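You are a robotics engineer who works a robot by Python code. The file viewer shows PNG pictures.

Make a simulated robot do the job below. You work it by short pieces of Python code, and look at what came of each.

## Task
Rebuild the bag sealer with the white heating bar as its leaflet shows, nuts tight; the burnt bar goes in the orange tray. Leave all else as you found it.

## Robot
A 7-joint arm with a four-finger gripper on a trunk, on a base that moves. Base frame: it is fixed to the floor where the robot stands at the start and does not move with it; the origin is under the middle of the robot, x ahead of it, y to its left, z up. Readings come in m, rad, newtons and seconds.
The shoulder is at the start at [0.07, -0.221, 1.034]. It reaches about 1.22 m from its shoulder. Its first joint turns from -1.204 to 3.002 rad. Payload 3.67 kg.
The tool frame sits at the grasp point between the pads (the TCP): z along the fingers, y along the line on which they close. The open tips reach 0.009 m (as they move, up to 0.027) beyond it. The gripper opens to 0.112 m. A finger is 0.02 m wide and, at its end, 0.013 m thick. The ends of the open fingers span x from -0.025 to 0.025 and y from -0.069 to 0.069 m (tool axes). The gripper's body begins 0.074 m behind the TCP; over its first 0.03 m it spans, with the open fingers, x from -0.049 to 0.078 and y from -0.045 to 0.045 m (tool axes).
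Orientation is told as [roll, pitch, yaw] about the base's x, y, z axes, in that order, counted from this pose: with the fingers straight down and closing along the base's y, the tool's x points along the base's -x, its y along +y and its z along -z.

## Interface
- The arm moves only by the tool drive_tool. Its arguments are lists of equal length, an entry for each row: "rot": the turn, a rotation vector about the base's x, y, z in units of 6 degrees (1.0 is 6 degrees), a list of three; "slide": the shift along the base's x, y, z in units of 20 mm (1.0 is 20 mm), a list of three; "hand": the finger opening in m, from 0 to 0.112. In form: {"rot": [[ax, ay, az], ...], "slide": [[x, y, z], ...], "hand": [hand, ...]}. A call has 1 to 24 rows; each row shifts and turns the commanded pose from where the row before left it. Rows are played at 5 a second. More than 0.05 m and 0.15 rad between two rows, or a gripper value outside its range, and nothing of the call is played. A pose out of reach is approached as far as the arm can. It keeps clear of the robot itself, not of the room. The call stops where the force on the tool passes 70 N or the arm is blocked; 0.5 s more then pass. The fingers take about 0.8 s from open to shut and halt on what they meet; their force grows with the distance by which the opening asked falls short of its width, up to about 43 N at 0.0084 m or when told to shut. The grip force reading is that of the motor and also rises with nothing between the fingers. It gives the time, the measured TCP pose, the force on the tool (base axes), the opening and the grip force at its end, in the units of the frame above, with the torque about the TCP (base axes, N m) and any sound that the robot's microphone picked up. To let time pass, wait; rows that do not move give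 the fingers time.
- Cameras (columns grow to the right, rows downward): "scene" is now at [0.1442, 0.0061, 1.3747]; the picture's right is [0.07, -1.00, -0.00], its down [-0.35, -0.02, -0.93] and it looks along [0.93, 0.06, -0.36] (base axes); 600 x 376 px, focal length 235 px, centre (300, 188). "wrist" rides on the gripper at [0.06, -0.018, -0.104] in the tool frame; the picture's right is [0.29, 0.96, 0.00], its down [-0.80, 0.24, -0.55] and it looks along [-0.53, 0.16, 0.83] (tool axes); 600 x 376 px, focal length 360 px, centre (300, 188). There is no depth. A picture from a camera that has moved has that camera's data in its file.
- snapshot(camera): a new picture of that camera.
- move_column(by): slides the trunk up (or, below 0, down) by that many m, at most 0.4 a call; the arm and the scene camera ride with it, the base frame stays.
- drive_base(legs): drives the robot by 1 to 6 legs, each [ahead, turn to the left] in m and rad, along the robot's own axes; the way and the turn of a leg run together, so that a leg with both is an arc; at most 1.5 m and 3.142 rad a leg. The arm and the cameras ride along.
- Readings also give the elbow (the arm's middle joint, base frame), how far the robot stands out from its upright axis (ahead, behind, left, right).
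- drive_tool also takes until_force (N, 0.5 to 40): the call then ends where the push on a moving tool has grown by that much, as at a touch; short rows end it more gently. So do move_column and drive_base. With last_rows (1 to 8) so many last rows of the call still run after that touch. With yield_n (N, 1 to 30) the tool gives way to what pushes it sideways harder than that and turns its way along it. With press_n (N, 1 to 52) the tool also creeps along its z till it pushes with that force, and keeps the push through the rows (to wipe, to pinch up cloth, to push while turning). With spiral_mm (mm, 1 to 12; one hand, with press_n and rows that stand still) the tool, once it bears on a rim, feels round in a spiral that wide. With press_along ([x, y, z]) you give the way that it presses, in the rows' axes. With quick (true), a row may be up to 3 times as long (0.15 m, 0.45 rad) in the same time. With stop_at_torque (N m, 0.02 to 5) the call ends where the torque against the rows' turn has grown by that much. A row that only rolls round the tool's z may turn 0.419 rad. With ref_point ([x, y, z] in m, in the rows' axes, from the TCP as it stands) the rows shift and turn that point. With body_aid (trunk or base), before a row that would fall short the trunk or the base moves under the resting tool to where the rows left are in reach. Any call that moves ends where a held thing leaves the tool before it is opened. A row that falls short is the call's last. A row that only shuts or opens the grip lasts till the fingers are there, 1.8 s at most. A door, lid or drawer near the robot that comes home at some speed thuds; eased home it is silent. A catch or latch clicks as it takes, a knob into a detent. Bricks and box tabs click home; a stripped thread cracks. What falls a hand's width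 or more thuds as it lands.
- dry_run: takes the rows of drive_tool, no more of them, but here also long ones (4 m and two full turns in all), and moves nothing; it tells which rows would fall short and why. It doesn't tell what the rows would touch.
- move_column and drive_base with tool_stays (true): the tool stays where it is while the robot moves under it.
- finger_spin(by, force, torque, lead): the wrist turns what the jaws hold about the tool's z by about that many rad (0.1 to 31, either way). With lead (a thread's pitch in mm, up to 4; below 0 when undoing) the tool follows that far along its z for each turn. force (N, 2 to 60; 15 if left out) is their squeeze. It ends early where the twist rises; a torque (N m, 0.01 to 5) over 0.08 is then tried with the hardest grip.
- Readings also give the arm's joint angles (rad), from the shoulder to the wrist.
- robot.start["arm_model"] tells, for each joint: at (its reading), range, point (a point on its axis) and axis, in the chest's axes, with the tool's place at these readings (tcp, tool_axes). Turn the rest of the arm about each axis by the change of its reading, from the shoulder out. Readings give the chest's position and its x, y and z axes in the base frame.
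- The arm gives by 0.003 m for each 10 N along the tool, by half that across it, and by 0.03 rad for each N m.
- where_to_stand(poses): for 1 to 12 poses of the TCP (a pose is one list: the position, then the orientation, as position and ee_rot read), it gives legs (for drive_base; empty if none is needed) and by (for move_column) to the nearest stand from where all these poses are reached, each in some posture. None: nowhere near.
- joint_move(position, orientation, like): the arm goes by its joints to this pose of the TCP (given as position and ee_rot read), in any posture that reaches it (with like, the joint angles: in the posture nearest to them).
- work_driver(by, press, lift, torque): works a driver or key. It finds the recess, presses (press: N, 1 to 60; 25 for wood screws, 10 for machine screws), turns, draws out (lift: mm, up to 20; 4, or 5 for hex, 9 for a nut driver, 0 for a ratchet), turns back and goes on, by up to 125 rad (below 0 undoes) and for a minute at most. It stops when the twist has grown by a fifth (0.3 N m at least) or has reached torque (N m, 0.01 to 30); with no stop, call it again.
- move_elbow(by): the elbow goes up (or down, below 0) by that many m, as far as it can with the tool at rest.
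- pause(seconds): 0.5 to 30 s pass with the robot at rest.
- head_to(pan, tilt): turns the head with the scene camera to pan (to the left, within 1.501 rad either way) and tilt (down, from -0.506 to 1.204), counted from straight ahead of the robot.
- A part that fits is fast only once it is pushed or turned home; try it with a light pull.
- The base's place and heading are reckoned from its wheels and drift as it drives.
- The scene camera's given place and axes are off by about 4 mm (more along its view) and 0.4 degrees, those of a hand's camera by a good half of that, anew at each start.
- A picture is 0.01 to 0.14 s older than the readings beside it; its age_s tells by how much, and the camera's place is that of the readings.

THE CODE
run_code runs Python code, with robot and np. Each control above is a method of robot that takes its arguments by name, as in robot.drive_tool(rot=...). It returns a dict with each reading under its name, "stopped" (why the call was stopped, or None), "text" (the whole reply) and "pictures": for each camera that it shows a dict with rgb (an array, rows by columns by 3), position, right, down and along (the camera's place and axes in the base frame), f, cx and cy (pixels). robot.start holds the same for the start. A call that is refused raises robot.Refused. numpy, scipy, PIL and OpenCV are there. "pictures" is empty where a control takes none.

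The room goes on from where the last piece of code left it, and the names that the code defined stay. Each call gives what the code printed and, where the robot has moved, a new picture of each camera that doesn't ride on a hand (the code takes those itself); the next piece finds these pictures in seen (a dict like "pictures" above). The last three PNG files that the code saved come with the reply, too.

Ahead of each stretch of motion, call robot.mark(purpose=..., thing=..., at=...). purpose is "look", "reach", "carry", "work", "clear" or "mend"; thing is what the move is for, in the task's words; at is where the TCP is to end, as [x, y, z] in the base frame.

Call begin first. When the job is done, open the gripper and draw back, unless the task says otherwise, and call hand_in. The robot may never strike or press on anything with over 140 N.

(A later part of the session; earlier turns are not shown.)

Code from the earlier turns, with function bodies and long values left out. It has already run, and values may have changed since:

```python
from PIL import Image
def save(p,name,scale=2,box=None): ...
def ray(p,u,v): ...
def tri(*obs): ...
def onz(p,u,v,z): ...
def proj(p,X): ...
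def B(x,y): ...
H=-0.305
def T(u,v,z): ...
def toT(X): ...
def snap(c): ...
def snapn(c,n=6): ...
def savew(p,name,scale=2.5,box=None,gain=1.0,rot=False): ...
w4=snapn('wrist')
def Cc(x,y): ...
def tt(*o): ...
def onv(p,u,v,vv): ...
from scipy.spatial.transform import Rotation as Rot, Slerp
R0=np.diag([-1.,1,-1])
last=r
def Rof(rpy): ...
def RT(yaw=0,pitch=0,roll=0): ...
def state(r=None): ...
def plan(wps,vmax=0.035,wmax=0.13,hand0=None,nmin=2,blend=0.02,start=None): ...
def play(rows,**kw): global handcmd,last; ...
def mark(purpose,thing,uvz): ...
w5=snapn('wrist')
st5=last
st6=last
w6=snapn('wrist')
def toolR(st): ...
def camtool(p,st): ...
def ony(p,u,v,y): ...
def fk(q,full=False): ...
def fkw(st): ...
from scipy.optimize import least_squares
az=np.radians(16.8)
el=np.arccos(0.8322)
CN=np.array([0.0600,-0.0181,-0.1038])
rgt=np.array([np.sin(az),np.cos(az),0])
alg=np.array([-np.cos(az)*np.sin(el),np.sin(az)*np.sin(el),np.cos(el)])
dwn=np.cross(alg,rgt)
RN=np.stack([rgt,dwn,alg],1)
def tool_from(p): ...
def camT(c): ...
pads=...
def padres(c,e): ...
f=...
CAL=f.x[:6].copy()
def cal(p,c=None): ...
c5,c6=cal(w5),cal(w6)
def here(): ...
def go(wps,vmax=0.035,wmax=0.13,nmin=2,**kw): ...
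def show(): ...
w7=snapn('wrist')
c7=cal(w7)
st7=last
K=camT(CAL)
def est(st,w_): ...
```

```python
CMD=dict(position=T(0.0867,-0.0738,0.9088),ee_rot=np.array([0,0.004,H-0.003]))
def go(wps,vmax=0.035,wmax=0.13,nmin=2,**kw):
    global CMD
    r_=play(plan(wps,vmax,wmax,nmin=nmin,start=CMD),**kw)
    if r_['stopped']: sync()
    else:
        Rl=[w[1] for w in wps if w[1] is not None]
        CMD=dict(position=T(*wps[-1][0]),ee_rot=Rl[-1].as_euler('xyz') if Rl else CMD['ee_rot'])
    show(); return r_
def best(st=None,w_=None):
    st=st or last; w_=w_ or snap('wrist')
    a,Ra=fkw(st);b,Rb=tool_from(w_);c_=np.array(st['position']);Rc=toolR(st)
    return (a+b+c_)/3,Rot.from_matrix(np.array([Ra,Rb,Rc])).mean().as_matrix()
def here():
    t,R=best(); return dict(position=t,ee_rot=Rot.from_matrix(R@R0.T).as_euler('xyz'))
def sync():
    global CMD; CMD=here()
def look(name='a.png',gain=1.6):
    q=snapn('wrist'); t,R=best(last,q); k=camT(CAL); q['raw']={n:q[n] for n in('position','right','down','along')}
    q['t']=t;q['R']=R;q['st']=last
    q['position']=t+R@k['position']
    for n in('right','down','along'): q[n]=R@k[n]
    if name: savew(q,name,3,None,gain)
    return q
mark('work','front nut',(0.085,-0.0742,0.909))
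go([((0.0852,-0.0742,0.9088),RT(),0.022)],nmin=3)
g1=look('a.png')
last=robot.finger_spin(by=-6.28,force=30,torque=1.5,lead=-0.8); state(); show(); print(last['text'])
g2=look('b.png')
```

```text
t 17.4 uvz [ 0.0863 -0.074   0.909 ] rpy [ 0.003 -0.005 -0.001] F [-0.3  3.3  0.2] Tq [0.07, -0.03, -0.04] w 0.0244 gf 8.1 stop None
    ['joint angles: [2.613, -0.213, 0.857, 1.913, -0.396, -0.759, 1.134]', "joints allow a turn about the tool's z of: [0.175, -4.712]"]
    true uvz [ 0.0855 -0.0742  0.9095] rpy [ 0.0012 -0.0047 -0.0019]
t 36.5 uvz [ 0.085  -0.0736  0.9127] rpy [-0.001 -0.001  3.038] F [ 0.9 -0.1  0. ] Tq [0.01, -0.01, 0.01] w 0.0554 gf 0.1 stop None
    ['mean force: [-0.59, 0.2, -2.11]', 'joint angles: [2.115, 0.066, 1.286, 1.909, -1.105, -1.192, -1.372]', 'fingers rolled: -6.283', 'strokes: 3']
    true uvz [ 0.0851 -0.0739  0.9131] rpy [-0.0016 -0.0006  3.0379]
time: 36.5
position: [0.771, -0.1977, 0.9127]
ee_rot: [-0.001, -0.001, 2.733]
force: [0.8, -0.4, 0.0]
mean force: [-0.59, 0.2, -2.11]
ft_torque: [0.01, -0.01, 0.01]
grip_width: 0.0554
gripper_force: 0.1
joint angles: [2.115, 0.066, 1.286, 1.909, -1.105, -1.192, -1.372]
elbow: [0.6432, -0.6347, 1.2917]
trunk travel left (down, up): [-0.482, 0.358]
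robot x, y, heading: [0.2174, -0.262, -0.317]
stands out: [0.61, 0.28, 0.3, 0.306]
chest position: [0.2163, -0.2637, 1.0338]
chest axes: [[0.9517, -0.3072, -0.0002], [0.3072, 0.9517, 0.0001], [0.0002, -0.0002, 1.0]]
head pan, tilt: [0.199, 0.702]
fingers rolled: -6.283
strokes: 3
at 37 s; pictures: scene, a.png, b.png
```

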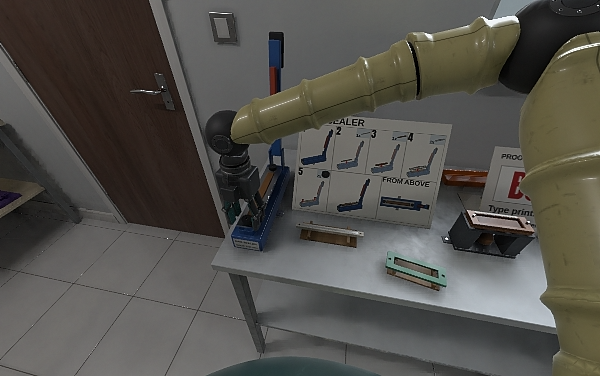

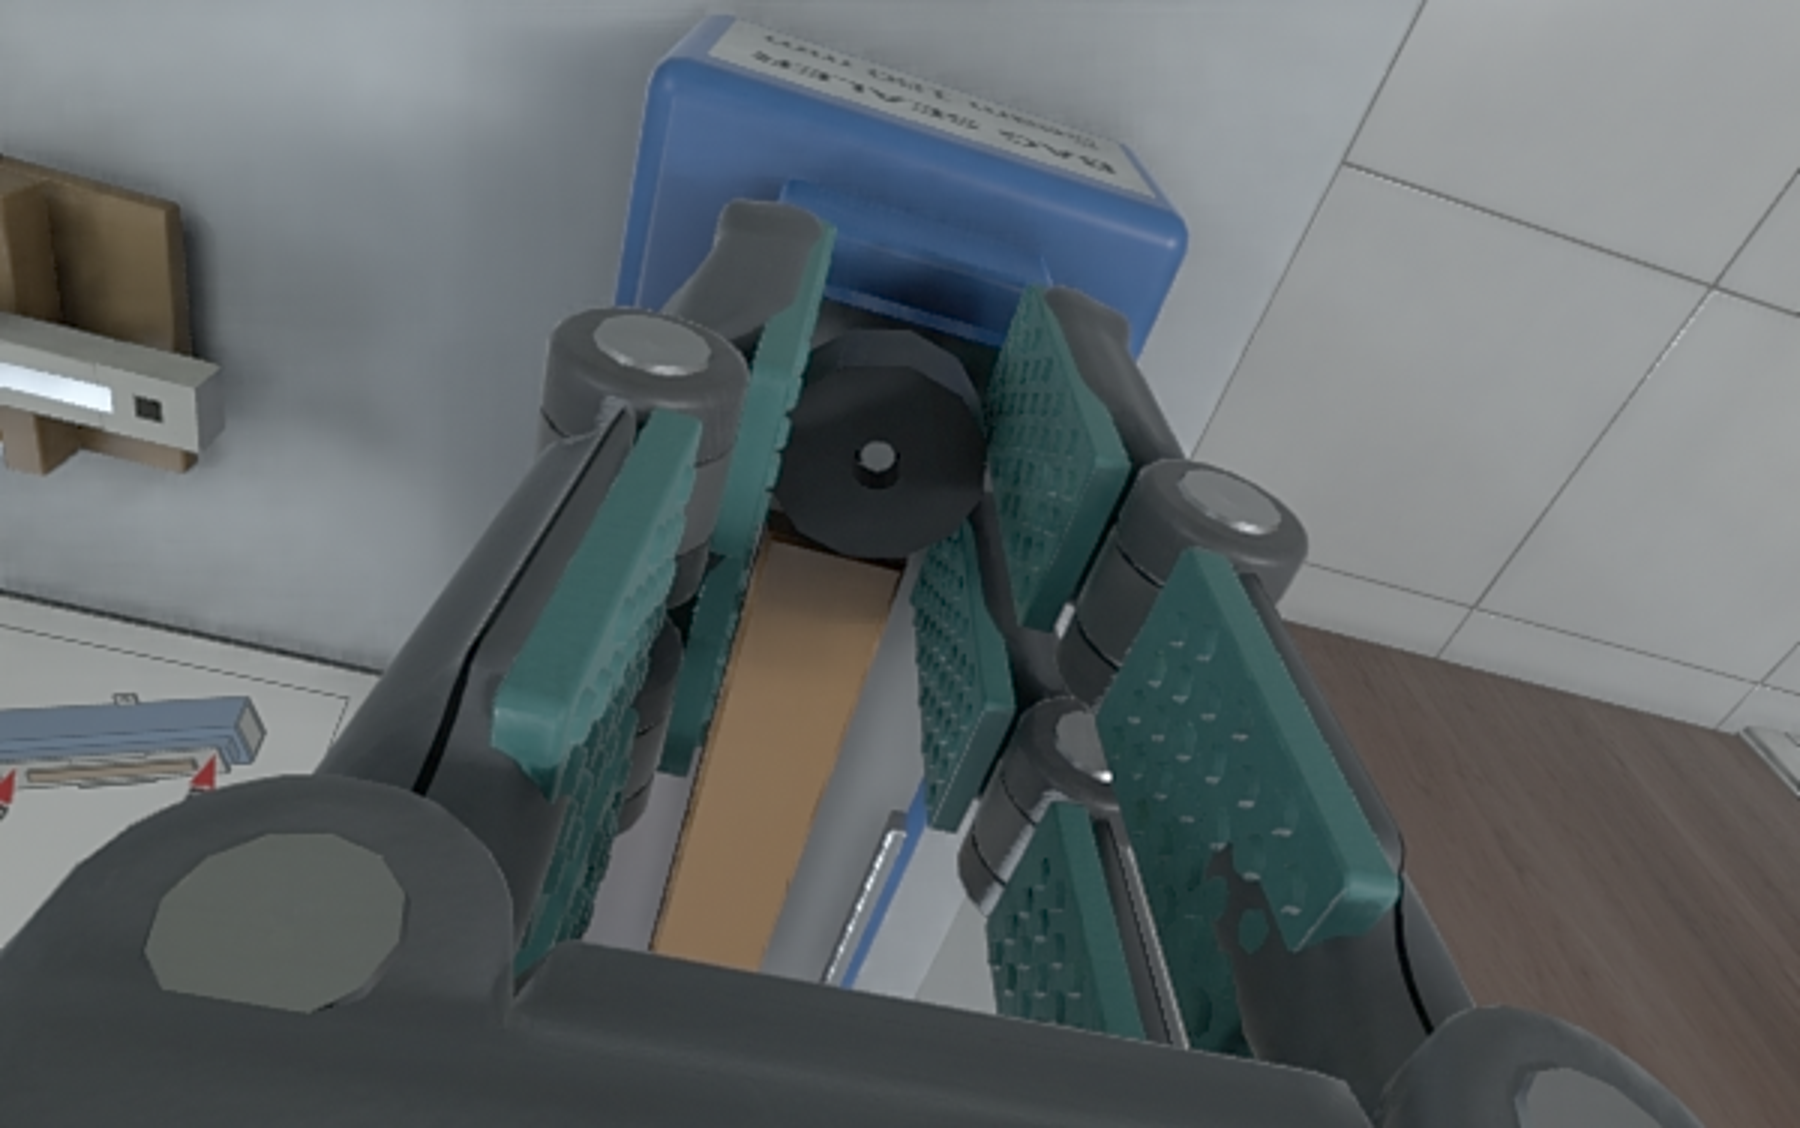

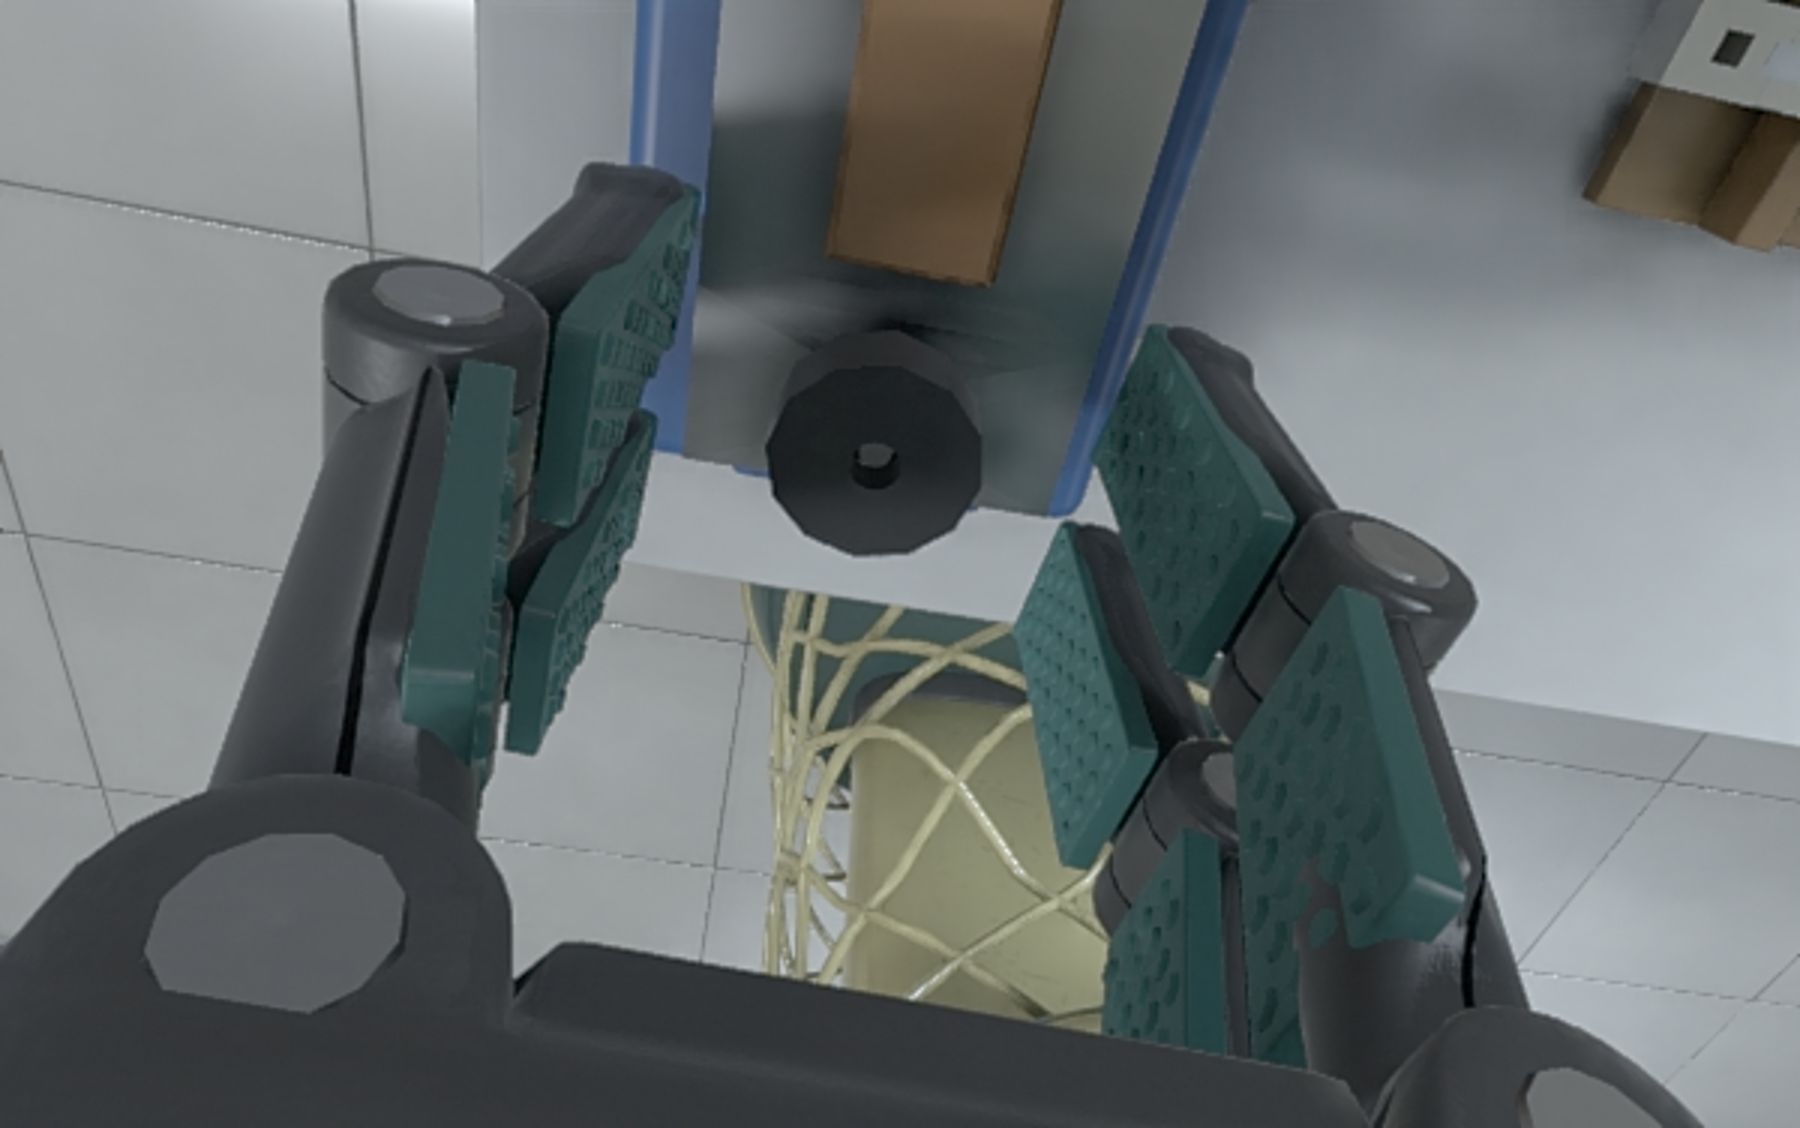

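```python
p7=snapn('scene'); savew(p7,'c.png',10,(190,100,310,260),1.8)
im=Image.new('RGB',(1800,900))
for i,q in enumerate((g1,g2)):
    savew(q,'t.png',30,(277,140,307,170),2.4); im.paste(Image.open('t.png'),(900*i,0))
import os; os.remove('t.png'); im.save('a.png')
print(toT(last['elbow']))
```

```text
[ 0.0943 -0.5288  1.2917]
at 37 s; pictures: c.png, a.png
```

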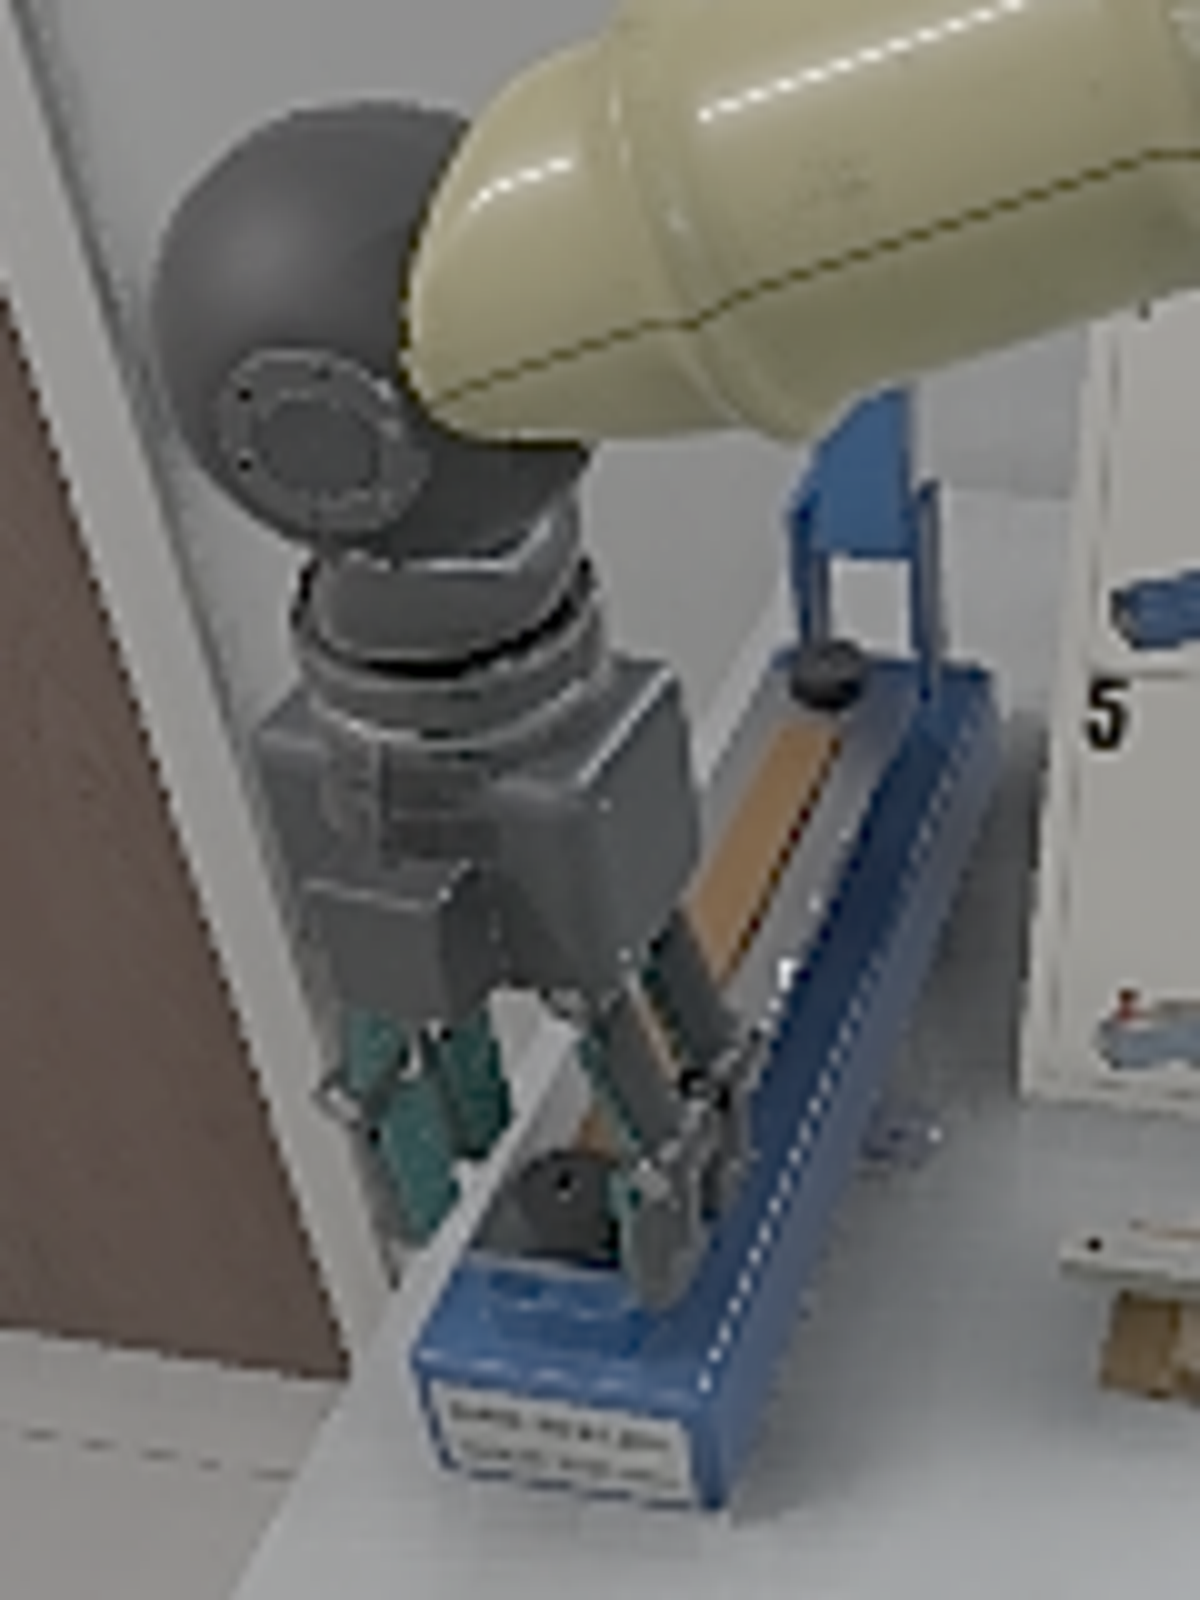

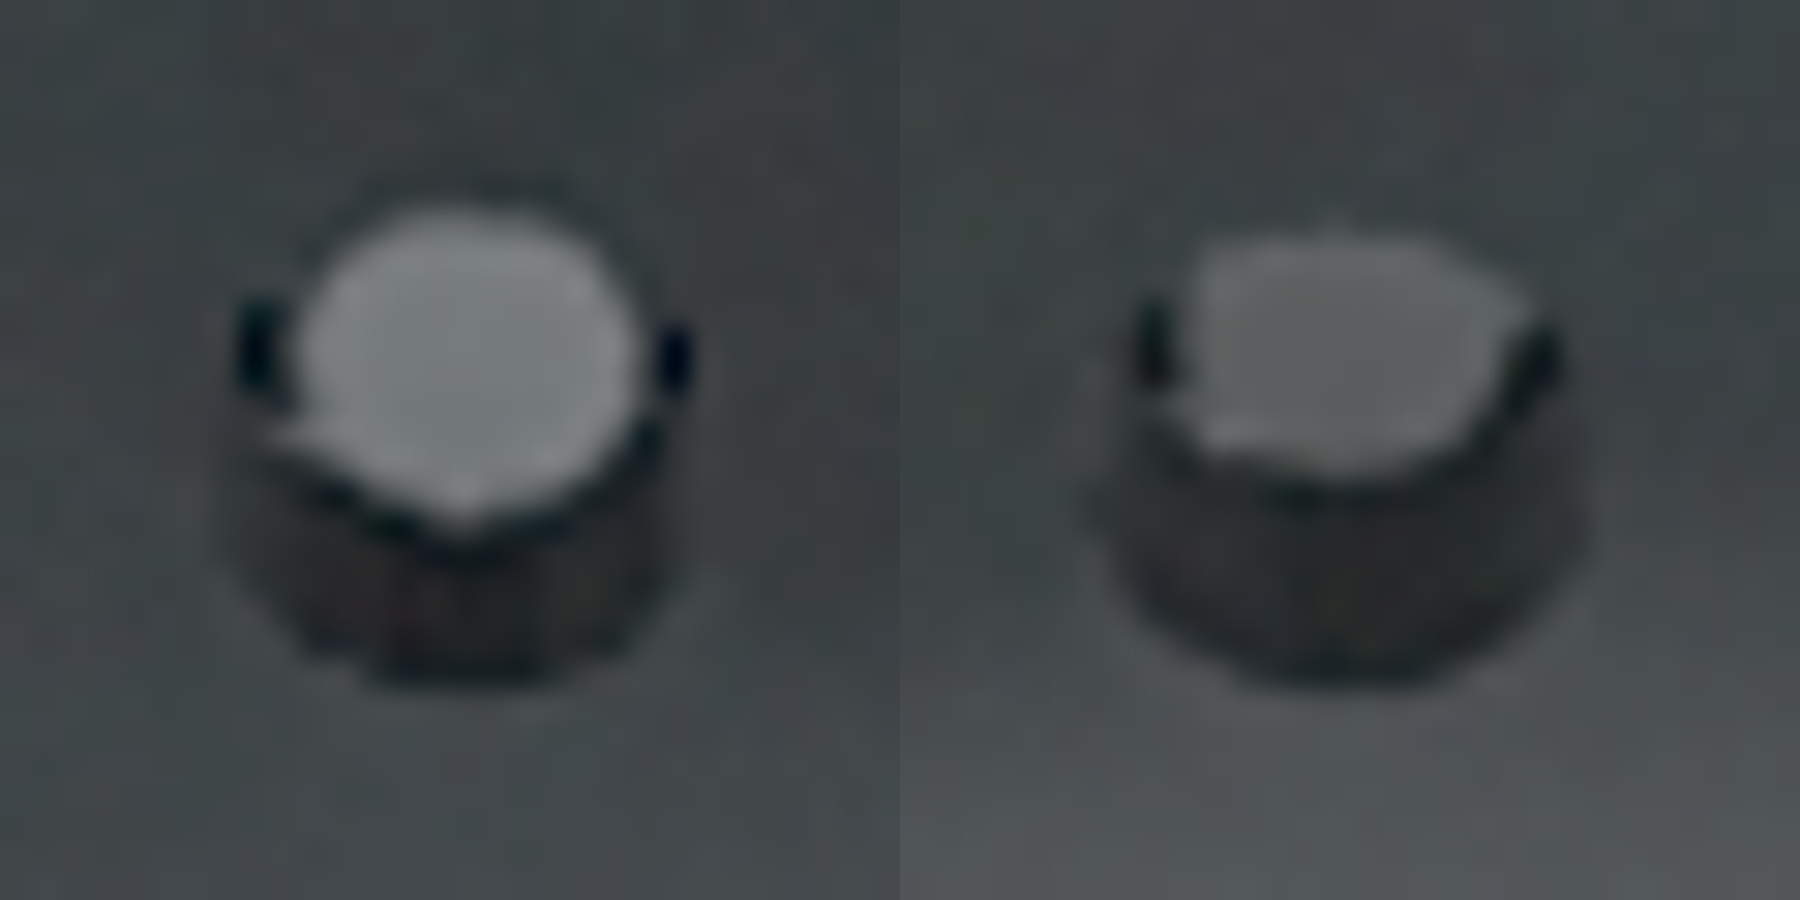

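```python
sync()
go([((0.0852,-0.0739,0.9098),RT(3.038),0.034)],nmin=3)
last=robot.finger_spin(by=-19,force=15,lead=-1.0); state(); show(); print(toT(last['elbow']))
g3=look('b.png')
```

```text
t 37.9 uvz [ 0.0853 -0.0752  0.9095] rpy [-0.003 -0.001  3.038] F [ 0.1 -0.2 -0.2] Tq [0.0, 0.0, 0.01] w 0.0341 gf 0.0 stop None
    ['joint angles: [2.114, 0.066, 1.281, 1.913, -1.107, -1.187, -1.37]', "joints allow a turn about the tool's z of: [3.142, -1.745]"]
    true uvz [ 0.0852 -0.0744  0.9095] rpy [-0.0024 -0.0007  3.0367]
t 103.7 uvz [ 0.0857 -0.0746  0.9131] rpy [0.006 0.002 3.045] F [ 0.4 -0.2 -1. ] Tq [0.01, 0.01, -0.03] w 0.0557 gf 0.0 stop None
    ['mean force: [-0.53, 0.01, -2.17]', 'joint angles: [1.976, 0.094, 1.408, 1.908, -1.22, -1.34, -1.314]', 'fingers rolled: -19.007', 'strokes: 8']
    true uvz [ 0.0857 -0.0741  0.9125] rpy [0.0065 0.0014 3.0435]
[ 0.1295 -0.5437  1.2336]
at 104 s; pictures: scene, b.png
```

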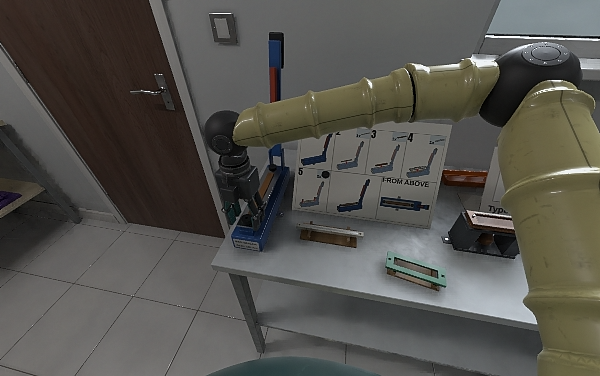

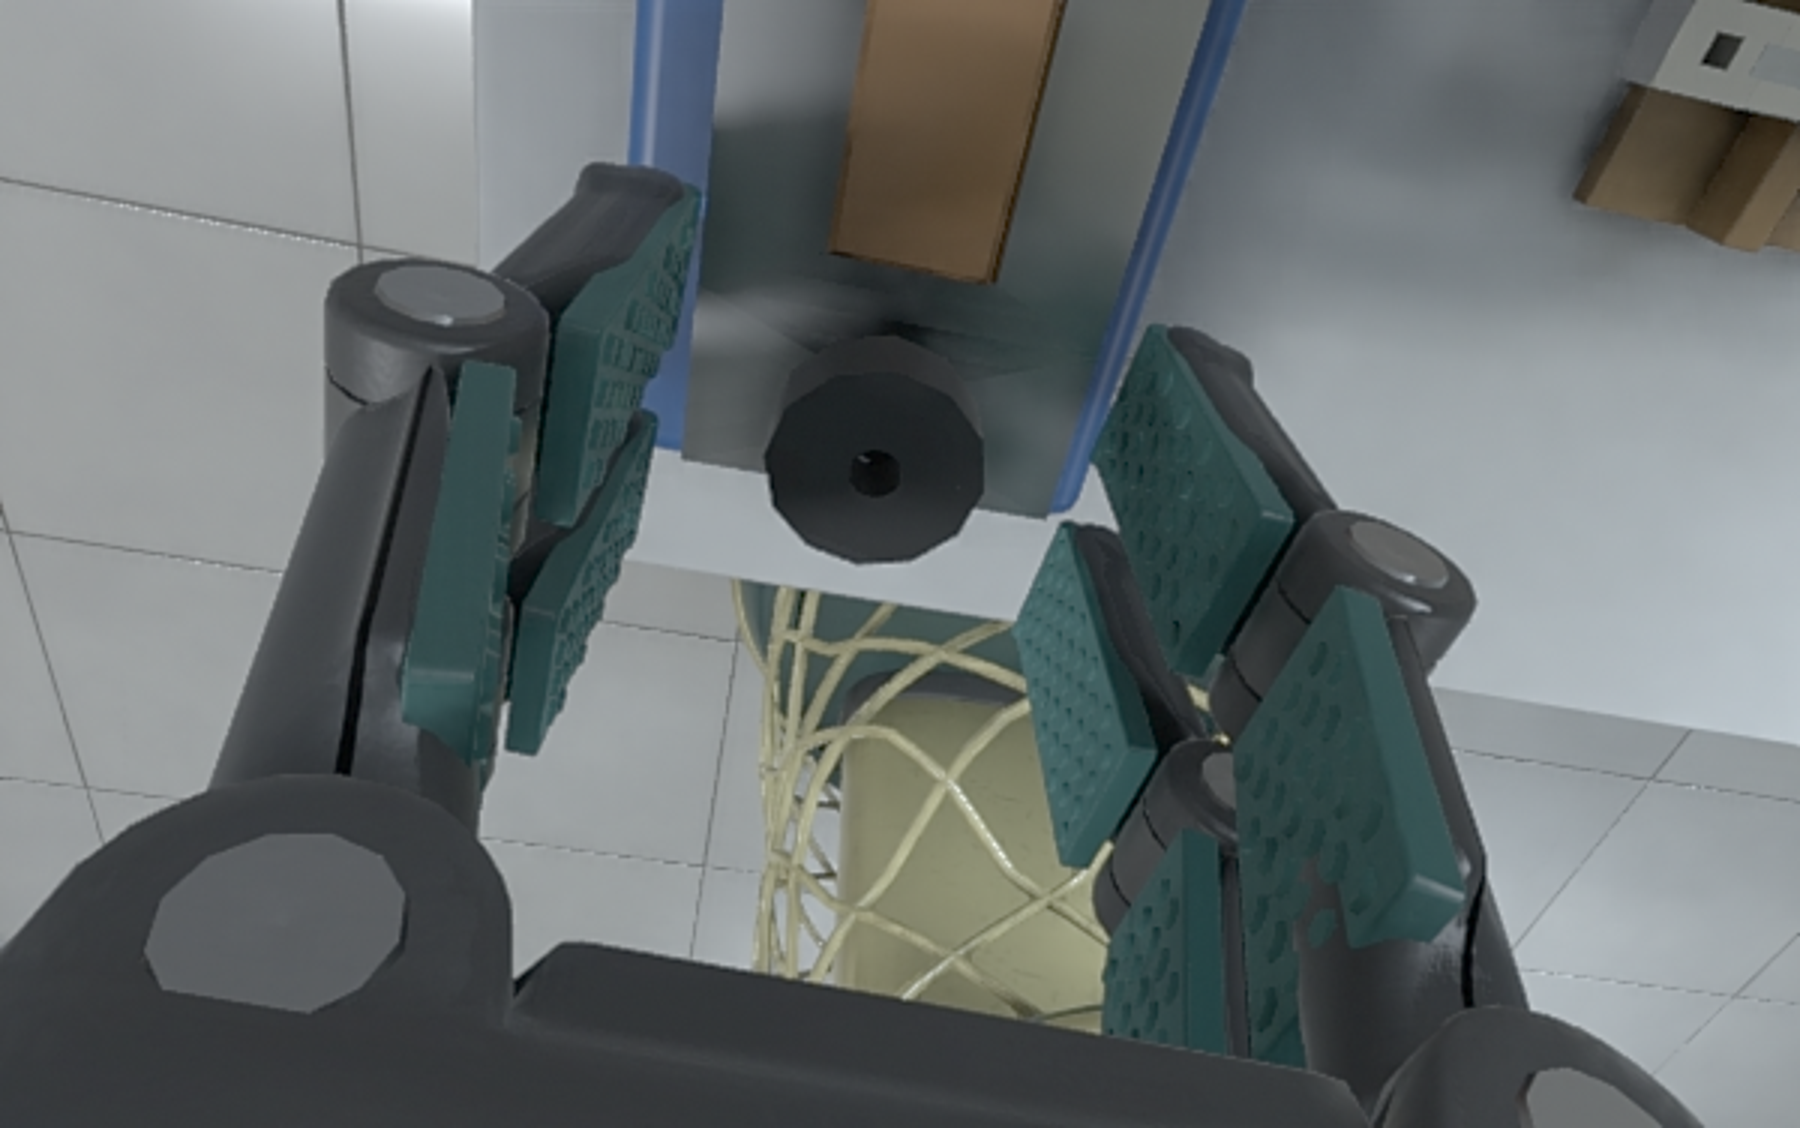

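```python
last=robot.finger_spin(by=-25,force=15,lead=-1.0); state(); show(); print(toT(last['elbow']))
g4=look('b.png')
```

```text
t 115.5 uvz [ 0.0858 -0.074   0.9196] rpy [ 0.001 -0.005 -1.842] F [-0.1  0.1  0.2] Tq [0.02, -0.02, -0.01] w 0.0243 gf 42.9 stop it has come off its thread and is still held
    ['joint angles: [2.019, 0.091, 1.381, 1.906, -1.183, -1.304, -2.73]', 'fingers rolled: -4.538', 'strokes: 2', 'stopped: it has come off its thread and is still held']
    true uvz [ 0.0854 -0.0738  0.9188] rpy [ 0.0005 -0.0035 -1.8422]
[ 0.1167 -0.5386  1.2554]
at 116 s; pictures: scene, b.png
```

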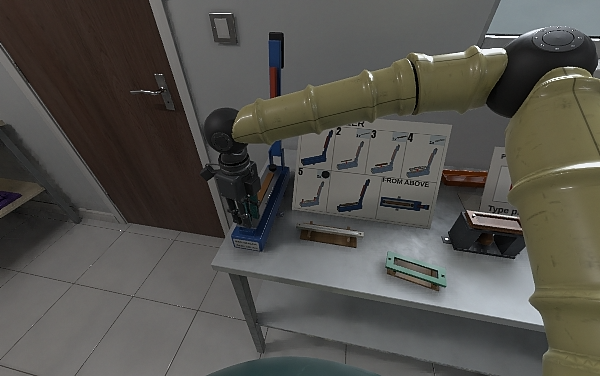

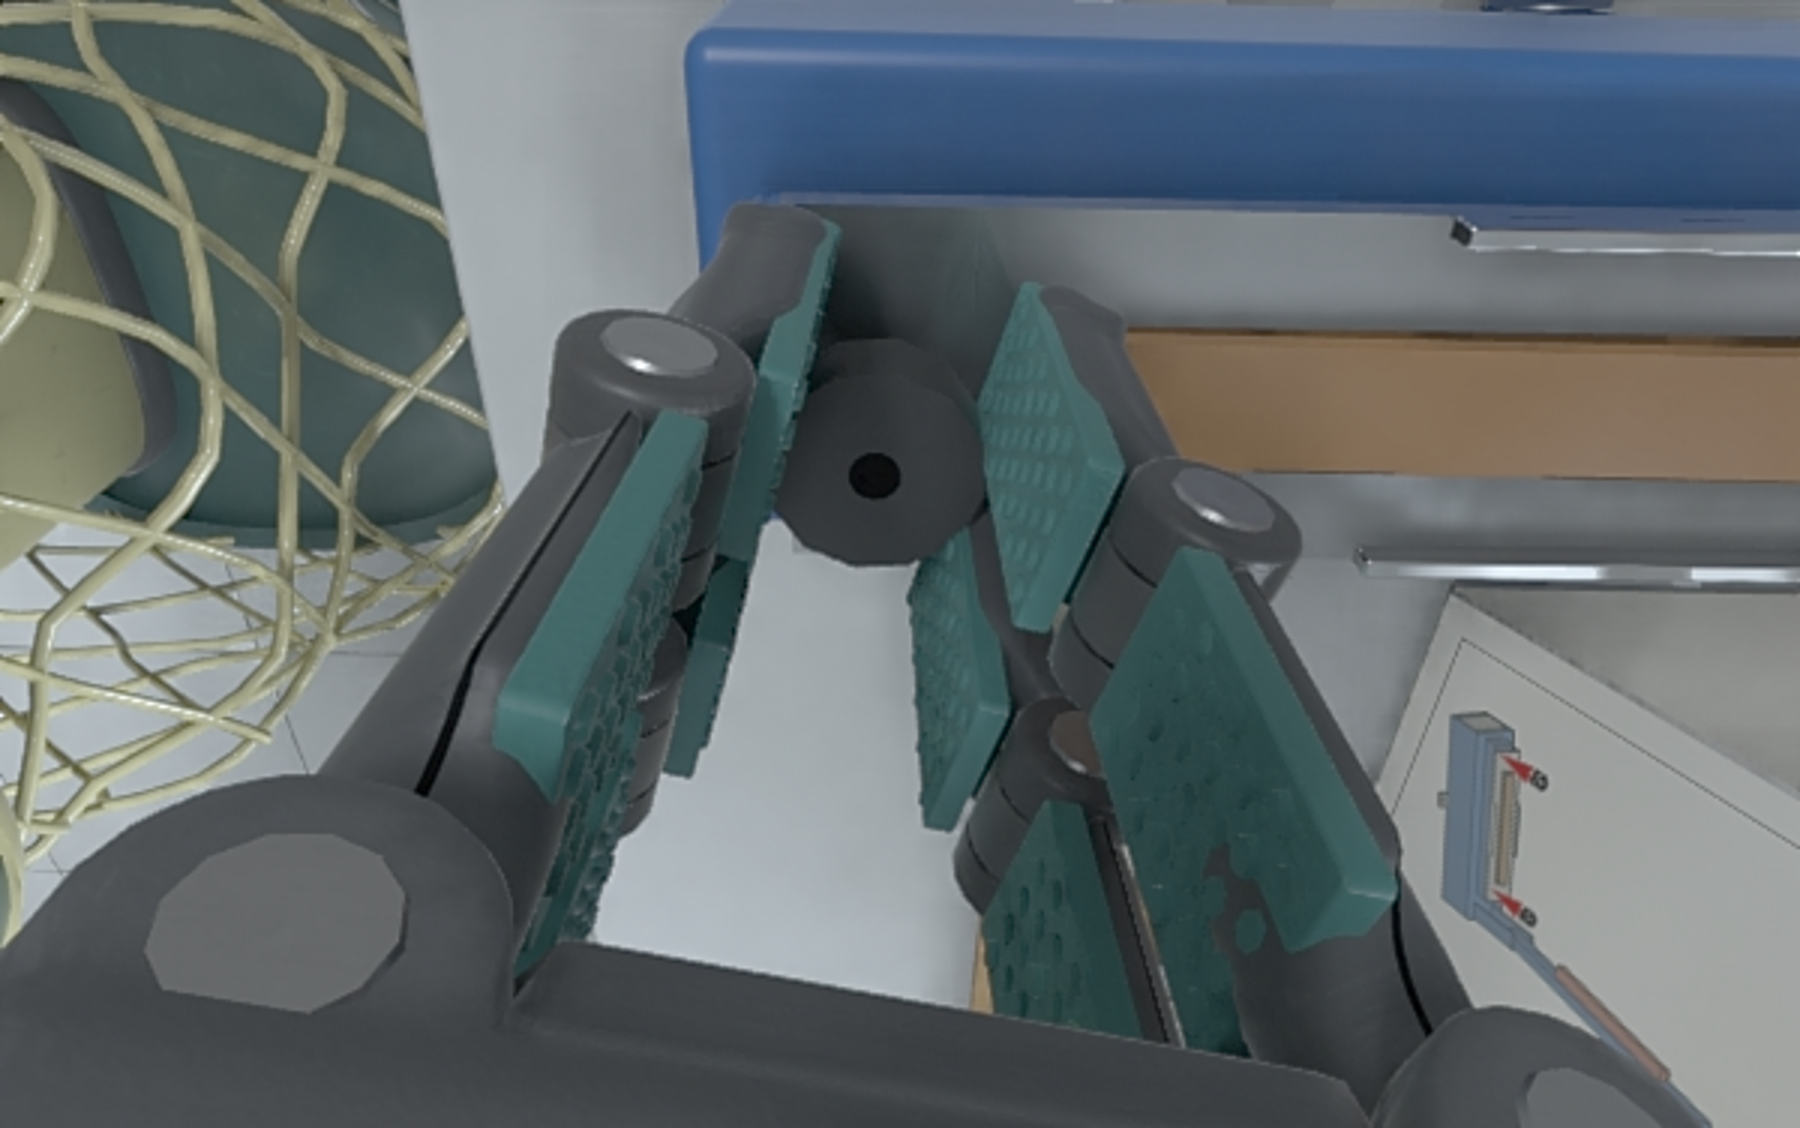

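```python
sync(); handcmd=0.014
mark('carry','front nut',(0.065,-0.185,0.832))
go([((0.0854,-0.0738,0.948),RT(4.441),0.014)],vmax=0.012)
go([((0.075,-0.15,0.95),RT(3.0),None),((0.065,-0.185,0.90),RT(2.1),None),((0.065,-0.185,0.85),RT(1.8),None)],wmax=0.14)
g5=look('a.png'); print(toT(last['elbow']))
go([((0.065,-0.185,0.826),None,None)],vmax=0.002,until_force=3)
g6=look('b.png')
```

```text
t 116.9 uvz [ 0.086  -0.0762  0.9474] rpy [ 0.001 -0.005 -1.842] F [ 0.  -0.8 -1.1] Tq [0.0, 0.01, -0.02] w 0.0243 gf 43.2 stop None
    ['joint angles: [2.051, 0.099, 1.407, 1.89, -1.141, -1.332, -2.751]', "joints allow a turn about the tool's z of: [4.189, -0.349]"]
    true uvz [ 0.0859 -0.0745  0.948 ] rpy [ 0.0005 -0.0027 -1.8422]
t 121.5 uvz [ 0.0642 -0.1873  0.85  ] rpy [-0.003  0.001  1.805] F [-0.6 -0.1  0.4] Tq [0.0, -0.01, -0.02] w 0.0243 gf 42.6 stop None
    ['joint angles: [2.41, 0.052, 0.894, 2.154, -0.93, -0.747, -0.307]', "joints allow a turn about the tool's z of: [2.094, -2.967]"]
    true uvz [ 0.0643 -0.1873  0.8487] rpy [-0.001   0.0005  1.805 ]
[ 0.0093 -0.5274  1.4089]
t 124.8 uvz [ 0.0641 -0.1848  0.8313] rpy [-0.003 -0.001  1.807] F [-0.1  0.7  1.5] Tq [-0.03, 0.03, 0.03] w 0.0243 gf 42.5 stop stopped in row 14: the force on the tool changed by as much as was asked; the commanded pose now lies on the row's line, as far along as the tool got
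    ['joint angles: [2.396, 0.026, 0.873, 2.152, -0.948, -0.714, -0.293]', "joints allow a turn about the tool's z of: [1.745, -2.967]", "stopped in row 14: the force on the tool changed by as much as was asked; the commanded pose now lies on the row's line, as far along as the tool got"]
    true uvz [ 0.0649 -0.1847  0.8316] rpy [-0.0013 -0.001   1.8053]
at 125 s; pictures: scene, a.png, b.png
```

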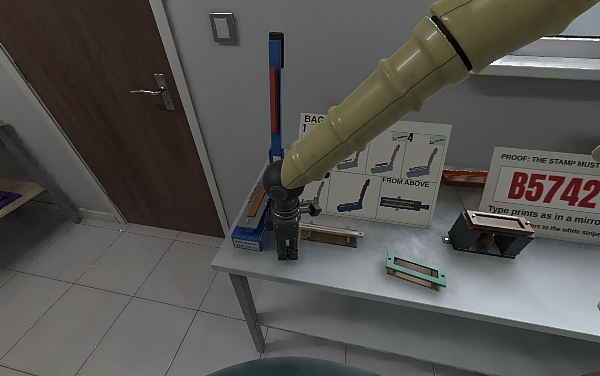

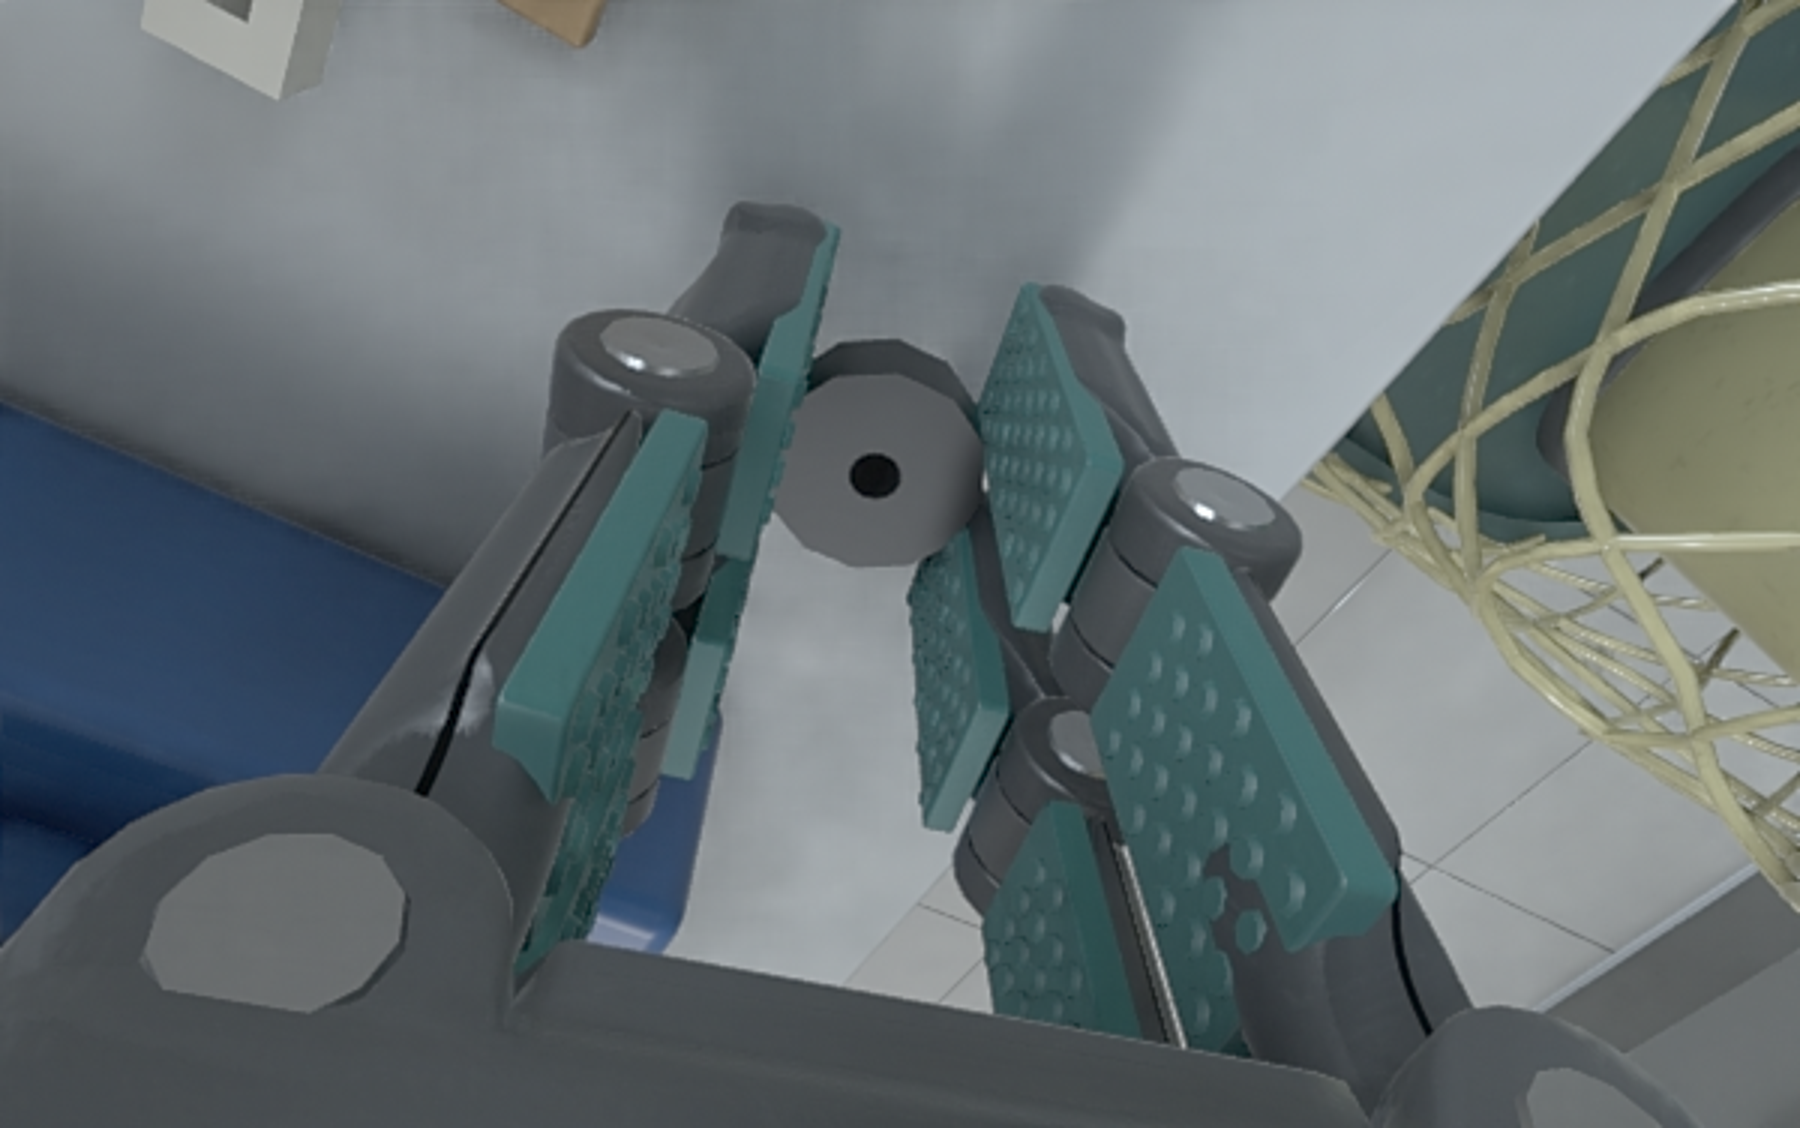

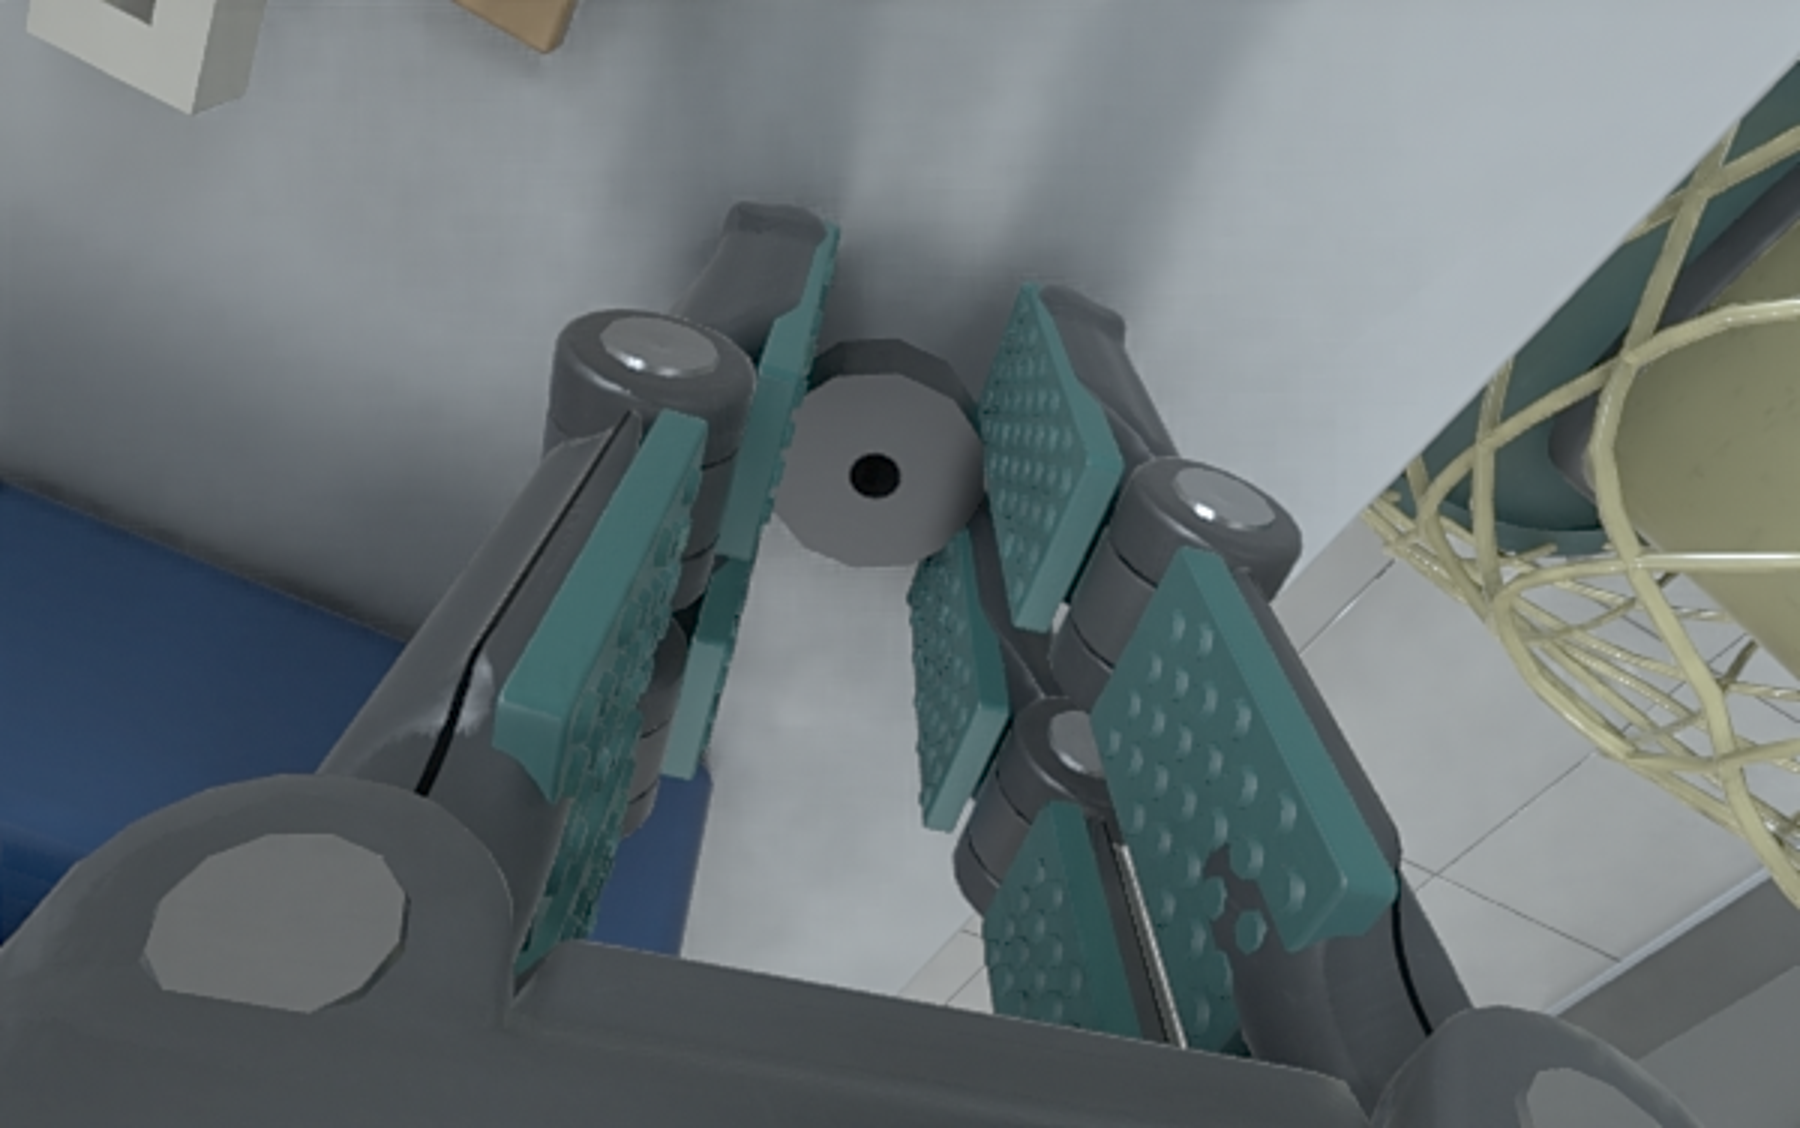

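```python
NUT1=(0.0649,-0.1847,0.8316,1.805)
mark('clear','front nut',(0.065,-0.185,0.90))
go([((0.0649,-0.1847,0.8316),None,0.042)],nmin=1)
g7=look(None)
go([((0.065,-0.185,0.90),RT(1.8),0.05)])
mark('reach','rear nut',(0.32,-0.075,0.909))
go([((0.085,-0.16,0.955),RT(1.4),0.055),((0.12,-0.135,0.975),RT(1.1),0.055)])
g8=look('a.png')
go([((0.22,-0.085,0.99),RT(0.3,-0.15),None),((0.295,-0.075,0.99),RT(0,-0.28),None)])
g9=look('b.png'); p8=snapn('scene'); savew(p8,'c.png',6,(150,20,400,280),1.5);print(toT(last['elbow']))
```

```text
t 125.3 uvz [ 0.0643 -0.1849  0.8311] rpy [-0.001 -0.001  1.807] F [ 0.4 -0.5  0. ] Tq [0.01, -0.06, -0.02] w 0.0414 gf 0.1 stop None
    ['mean force: [0.23, 0.46, 0.62]', 'joint angles: [2.395, 0.026, 0.873, 2.152, -0.948, -0.714, -0.293]', "joints allow a turn about the tool's z of: [1.745, -2.967]"]
    true uvz [ 0.0649 -0.1848  0.8313] rpy [-0.0002 -0.0011  1.8054]
t 126.5 uvz [ 0.0656 -0.1847  0.9001] rpy [-0.003 -0.001  1.796] F [-0.9  0.2  0.3] Tq [0.01, 0.03, 0.02] w 0.0484 gf 0.0 stop None
    ['joint angles: [2.456, 0.105, 0.949, 2.138, -0.86, -0.836, -0.346]', "joints allow a turn about the tool's z of: [2.443, -2.967]"]
    true uvz [ 0.0654 -0.1855  0.9   ] rpy [-0.0026 -0.0016  1.7949]
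t 128.4 uvz [ 0.1207 -0.1364  0.9772] rpy [0.003 0.002 1.101] F [-0.  -0.2  0.3] Tq [0.01, 0.03, -0.02] w 0.0544 gf 0.1 stop None
    ['joint angles: [2.56, 0.007, 0.911, 1.915, -0.572, -0.937, 0.079]', "joints allow a turn about the tool's z of: [1.571, -3.491]"]
    true uvz [ 0.1207 -0.136   0.9758] rpy [0.0023 0.0023 1.1004]
t 131.2 uvz [ 0.2958 -0.075   0.9889] rpy [ 0.002 -0.282 -0.001] F [ 0.6 -0.8 -0.2] Tq [0.01, -0.01, -0.02] w 0.0544 gf 0.0 stop None
    ['joint angles: [2.552, -0.234, 0.703, 1.566, -0.541, -0.826, 1.021]', "joints allow a turn about the tool's z of: [0.0, -4.363]"]
    true uvz [ 0.2958 -0.0748  0.9899] rpy [ 0.0014 -0.2811 -0.0023]
[-0.0544 -0.3799  1.4369]
at 131 s; pictures: scene, a.png, b.png, c.png
```

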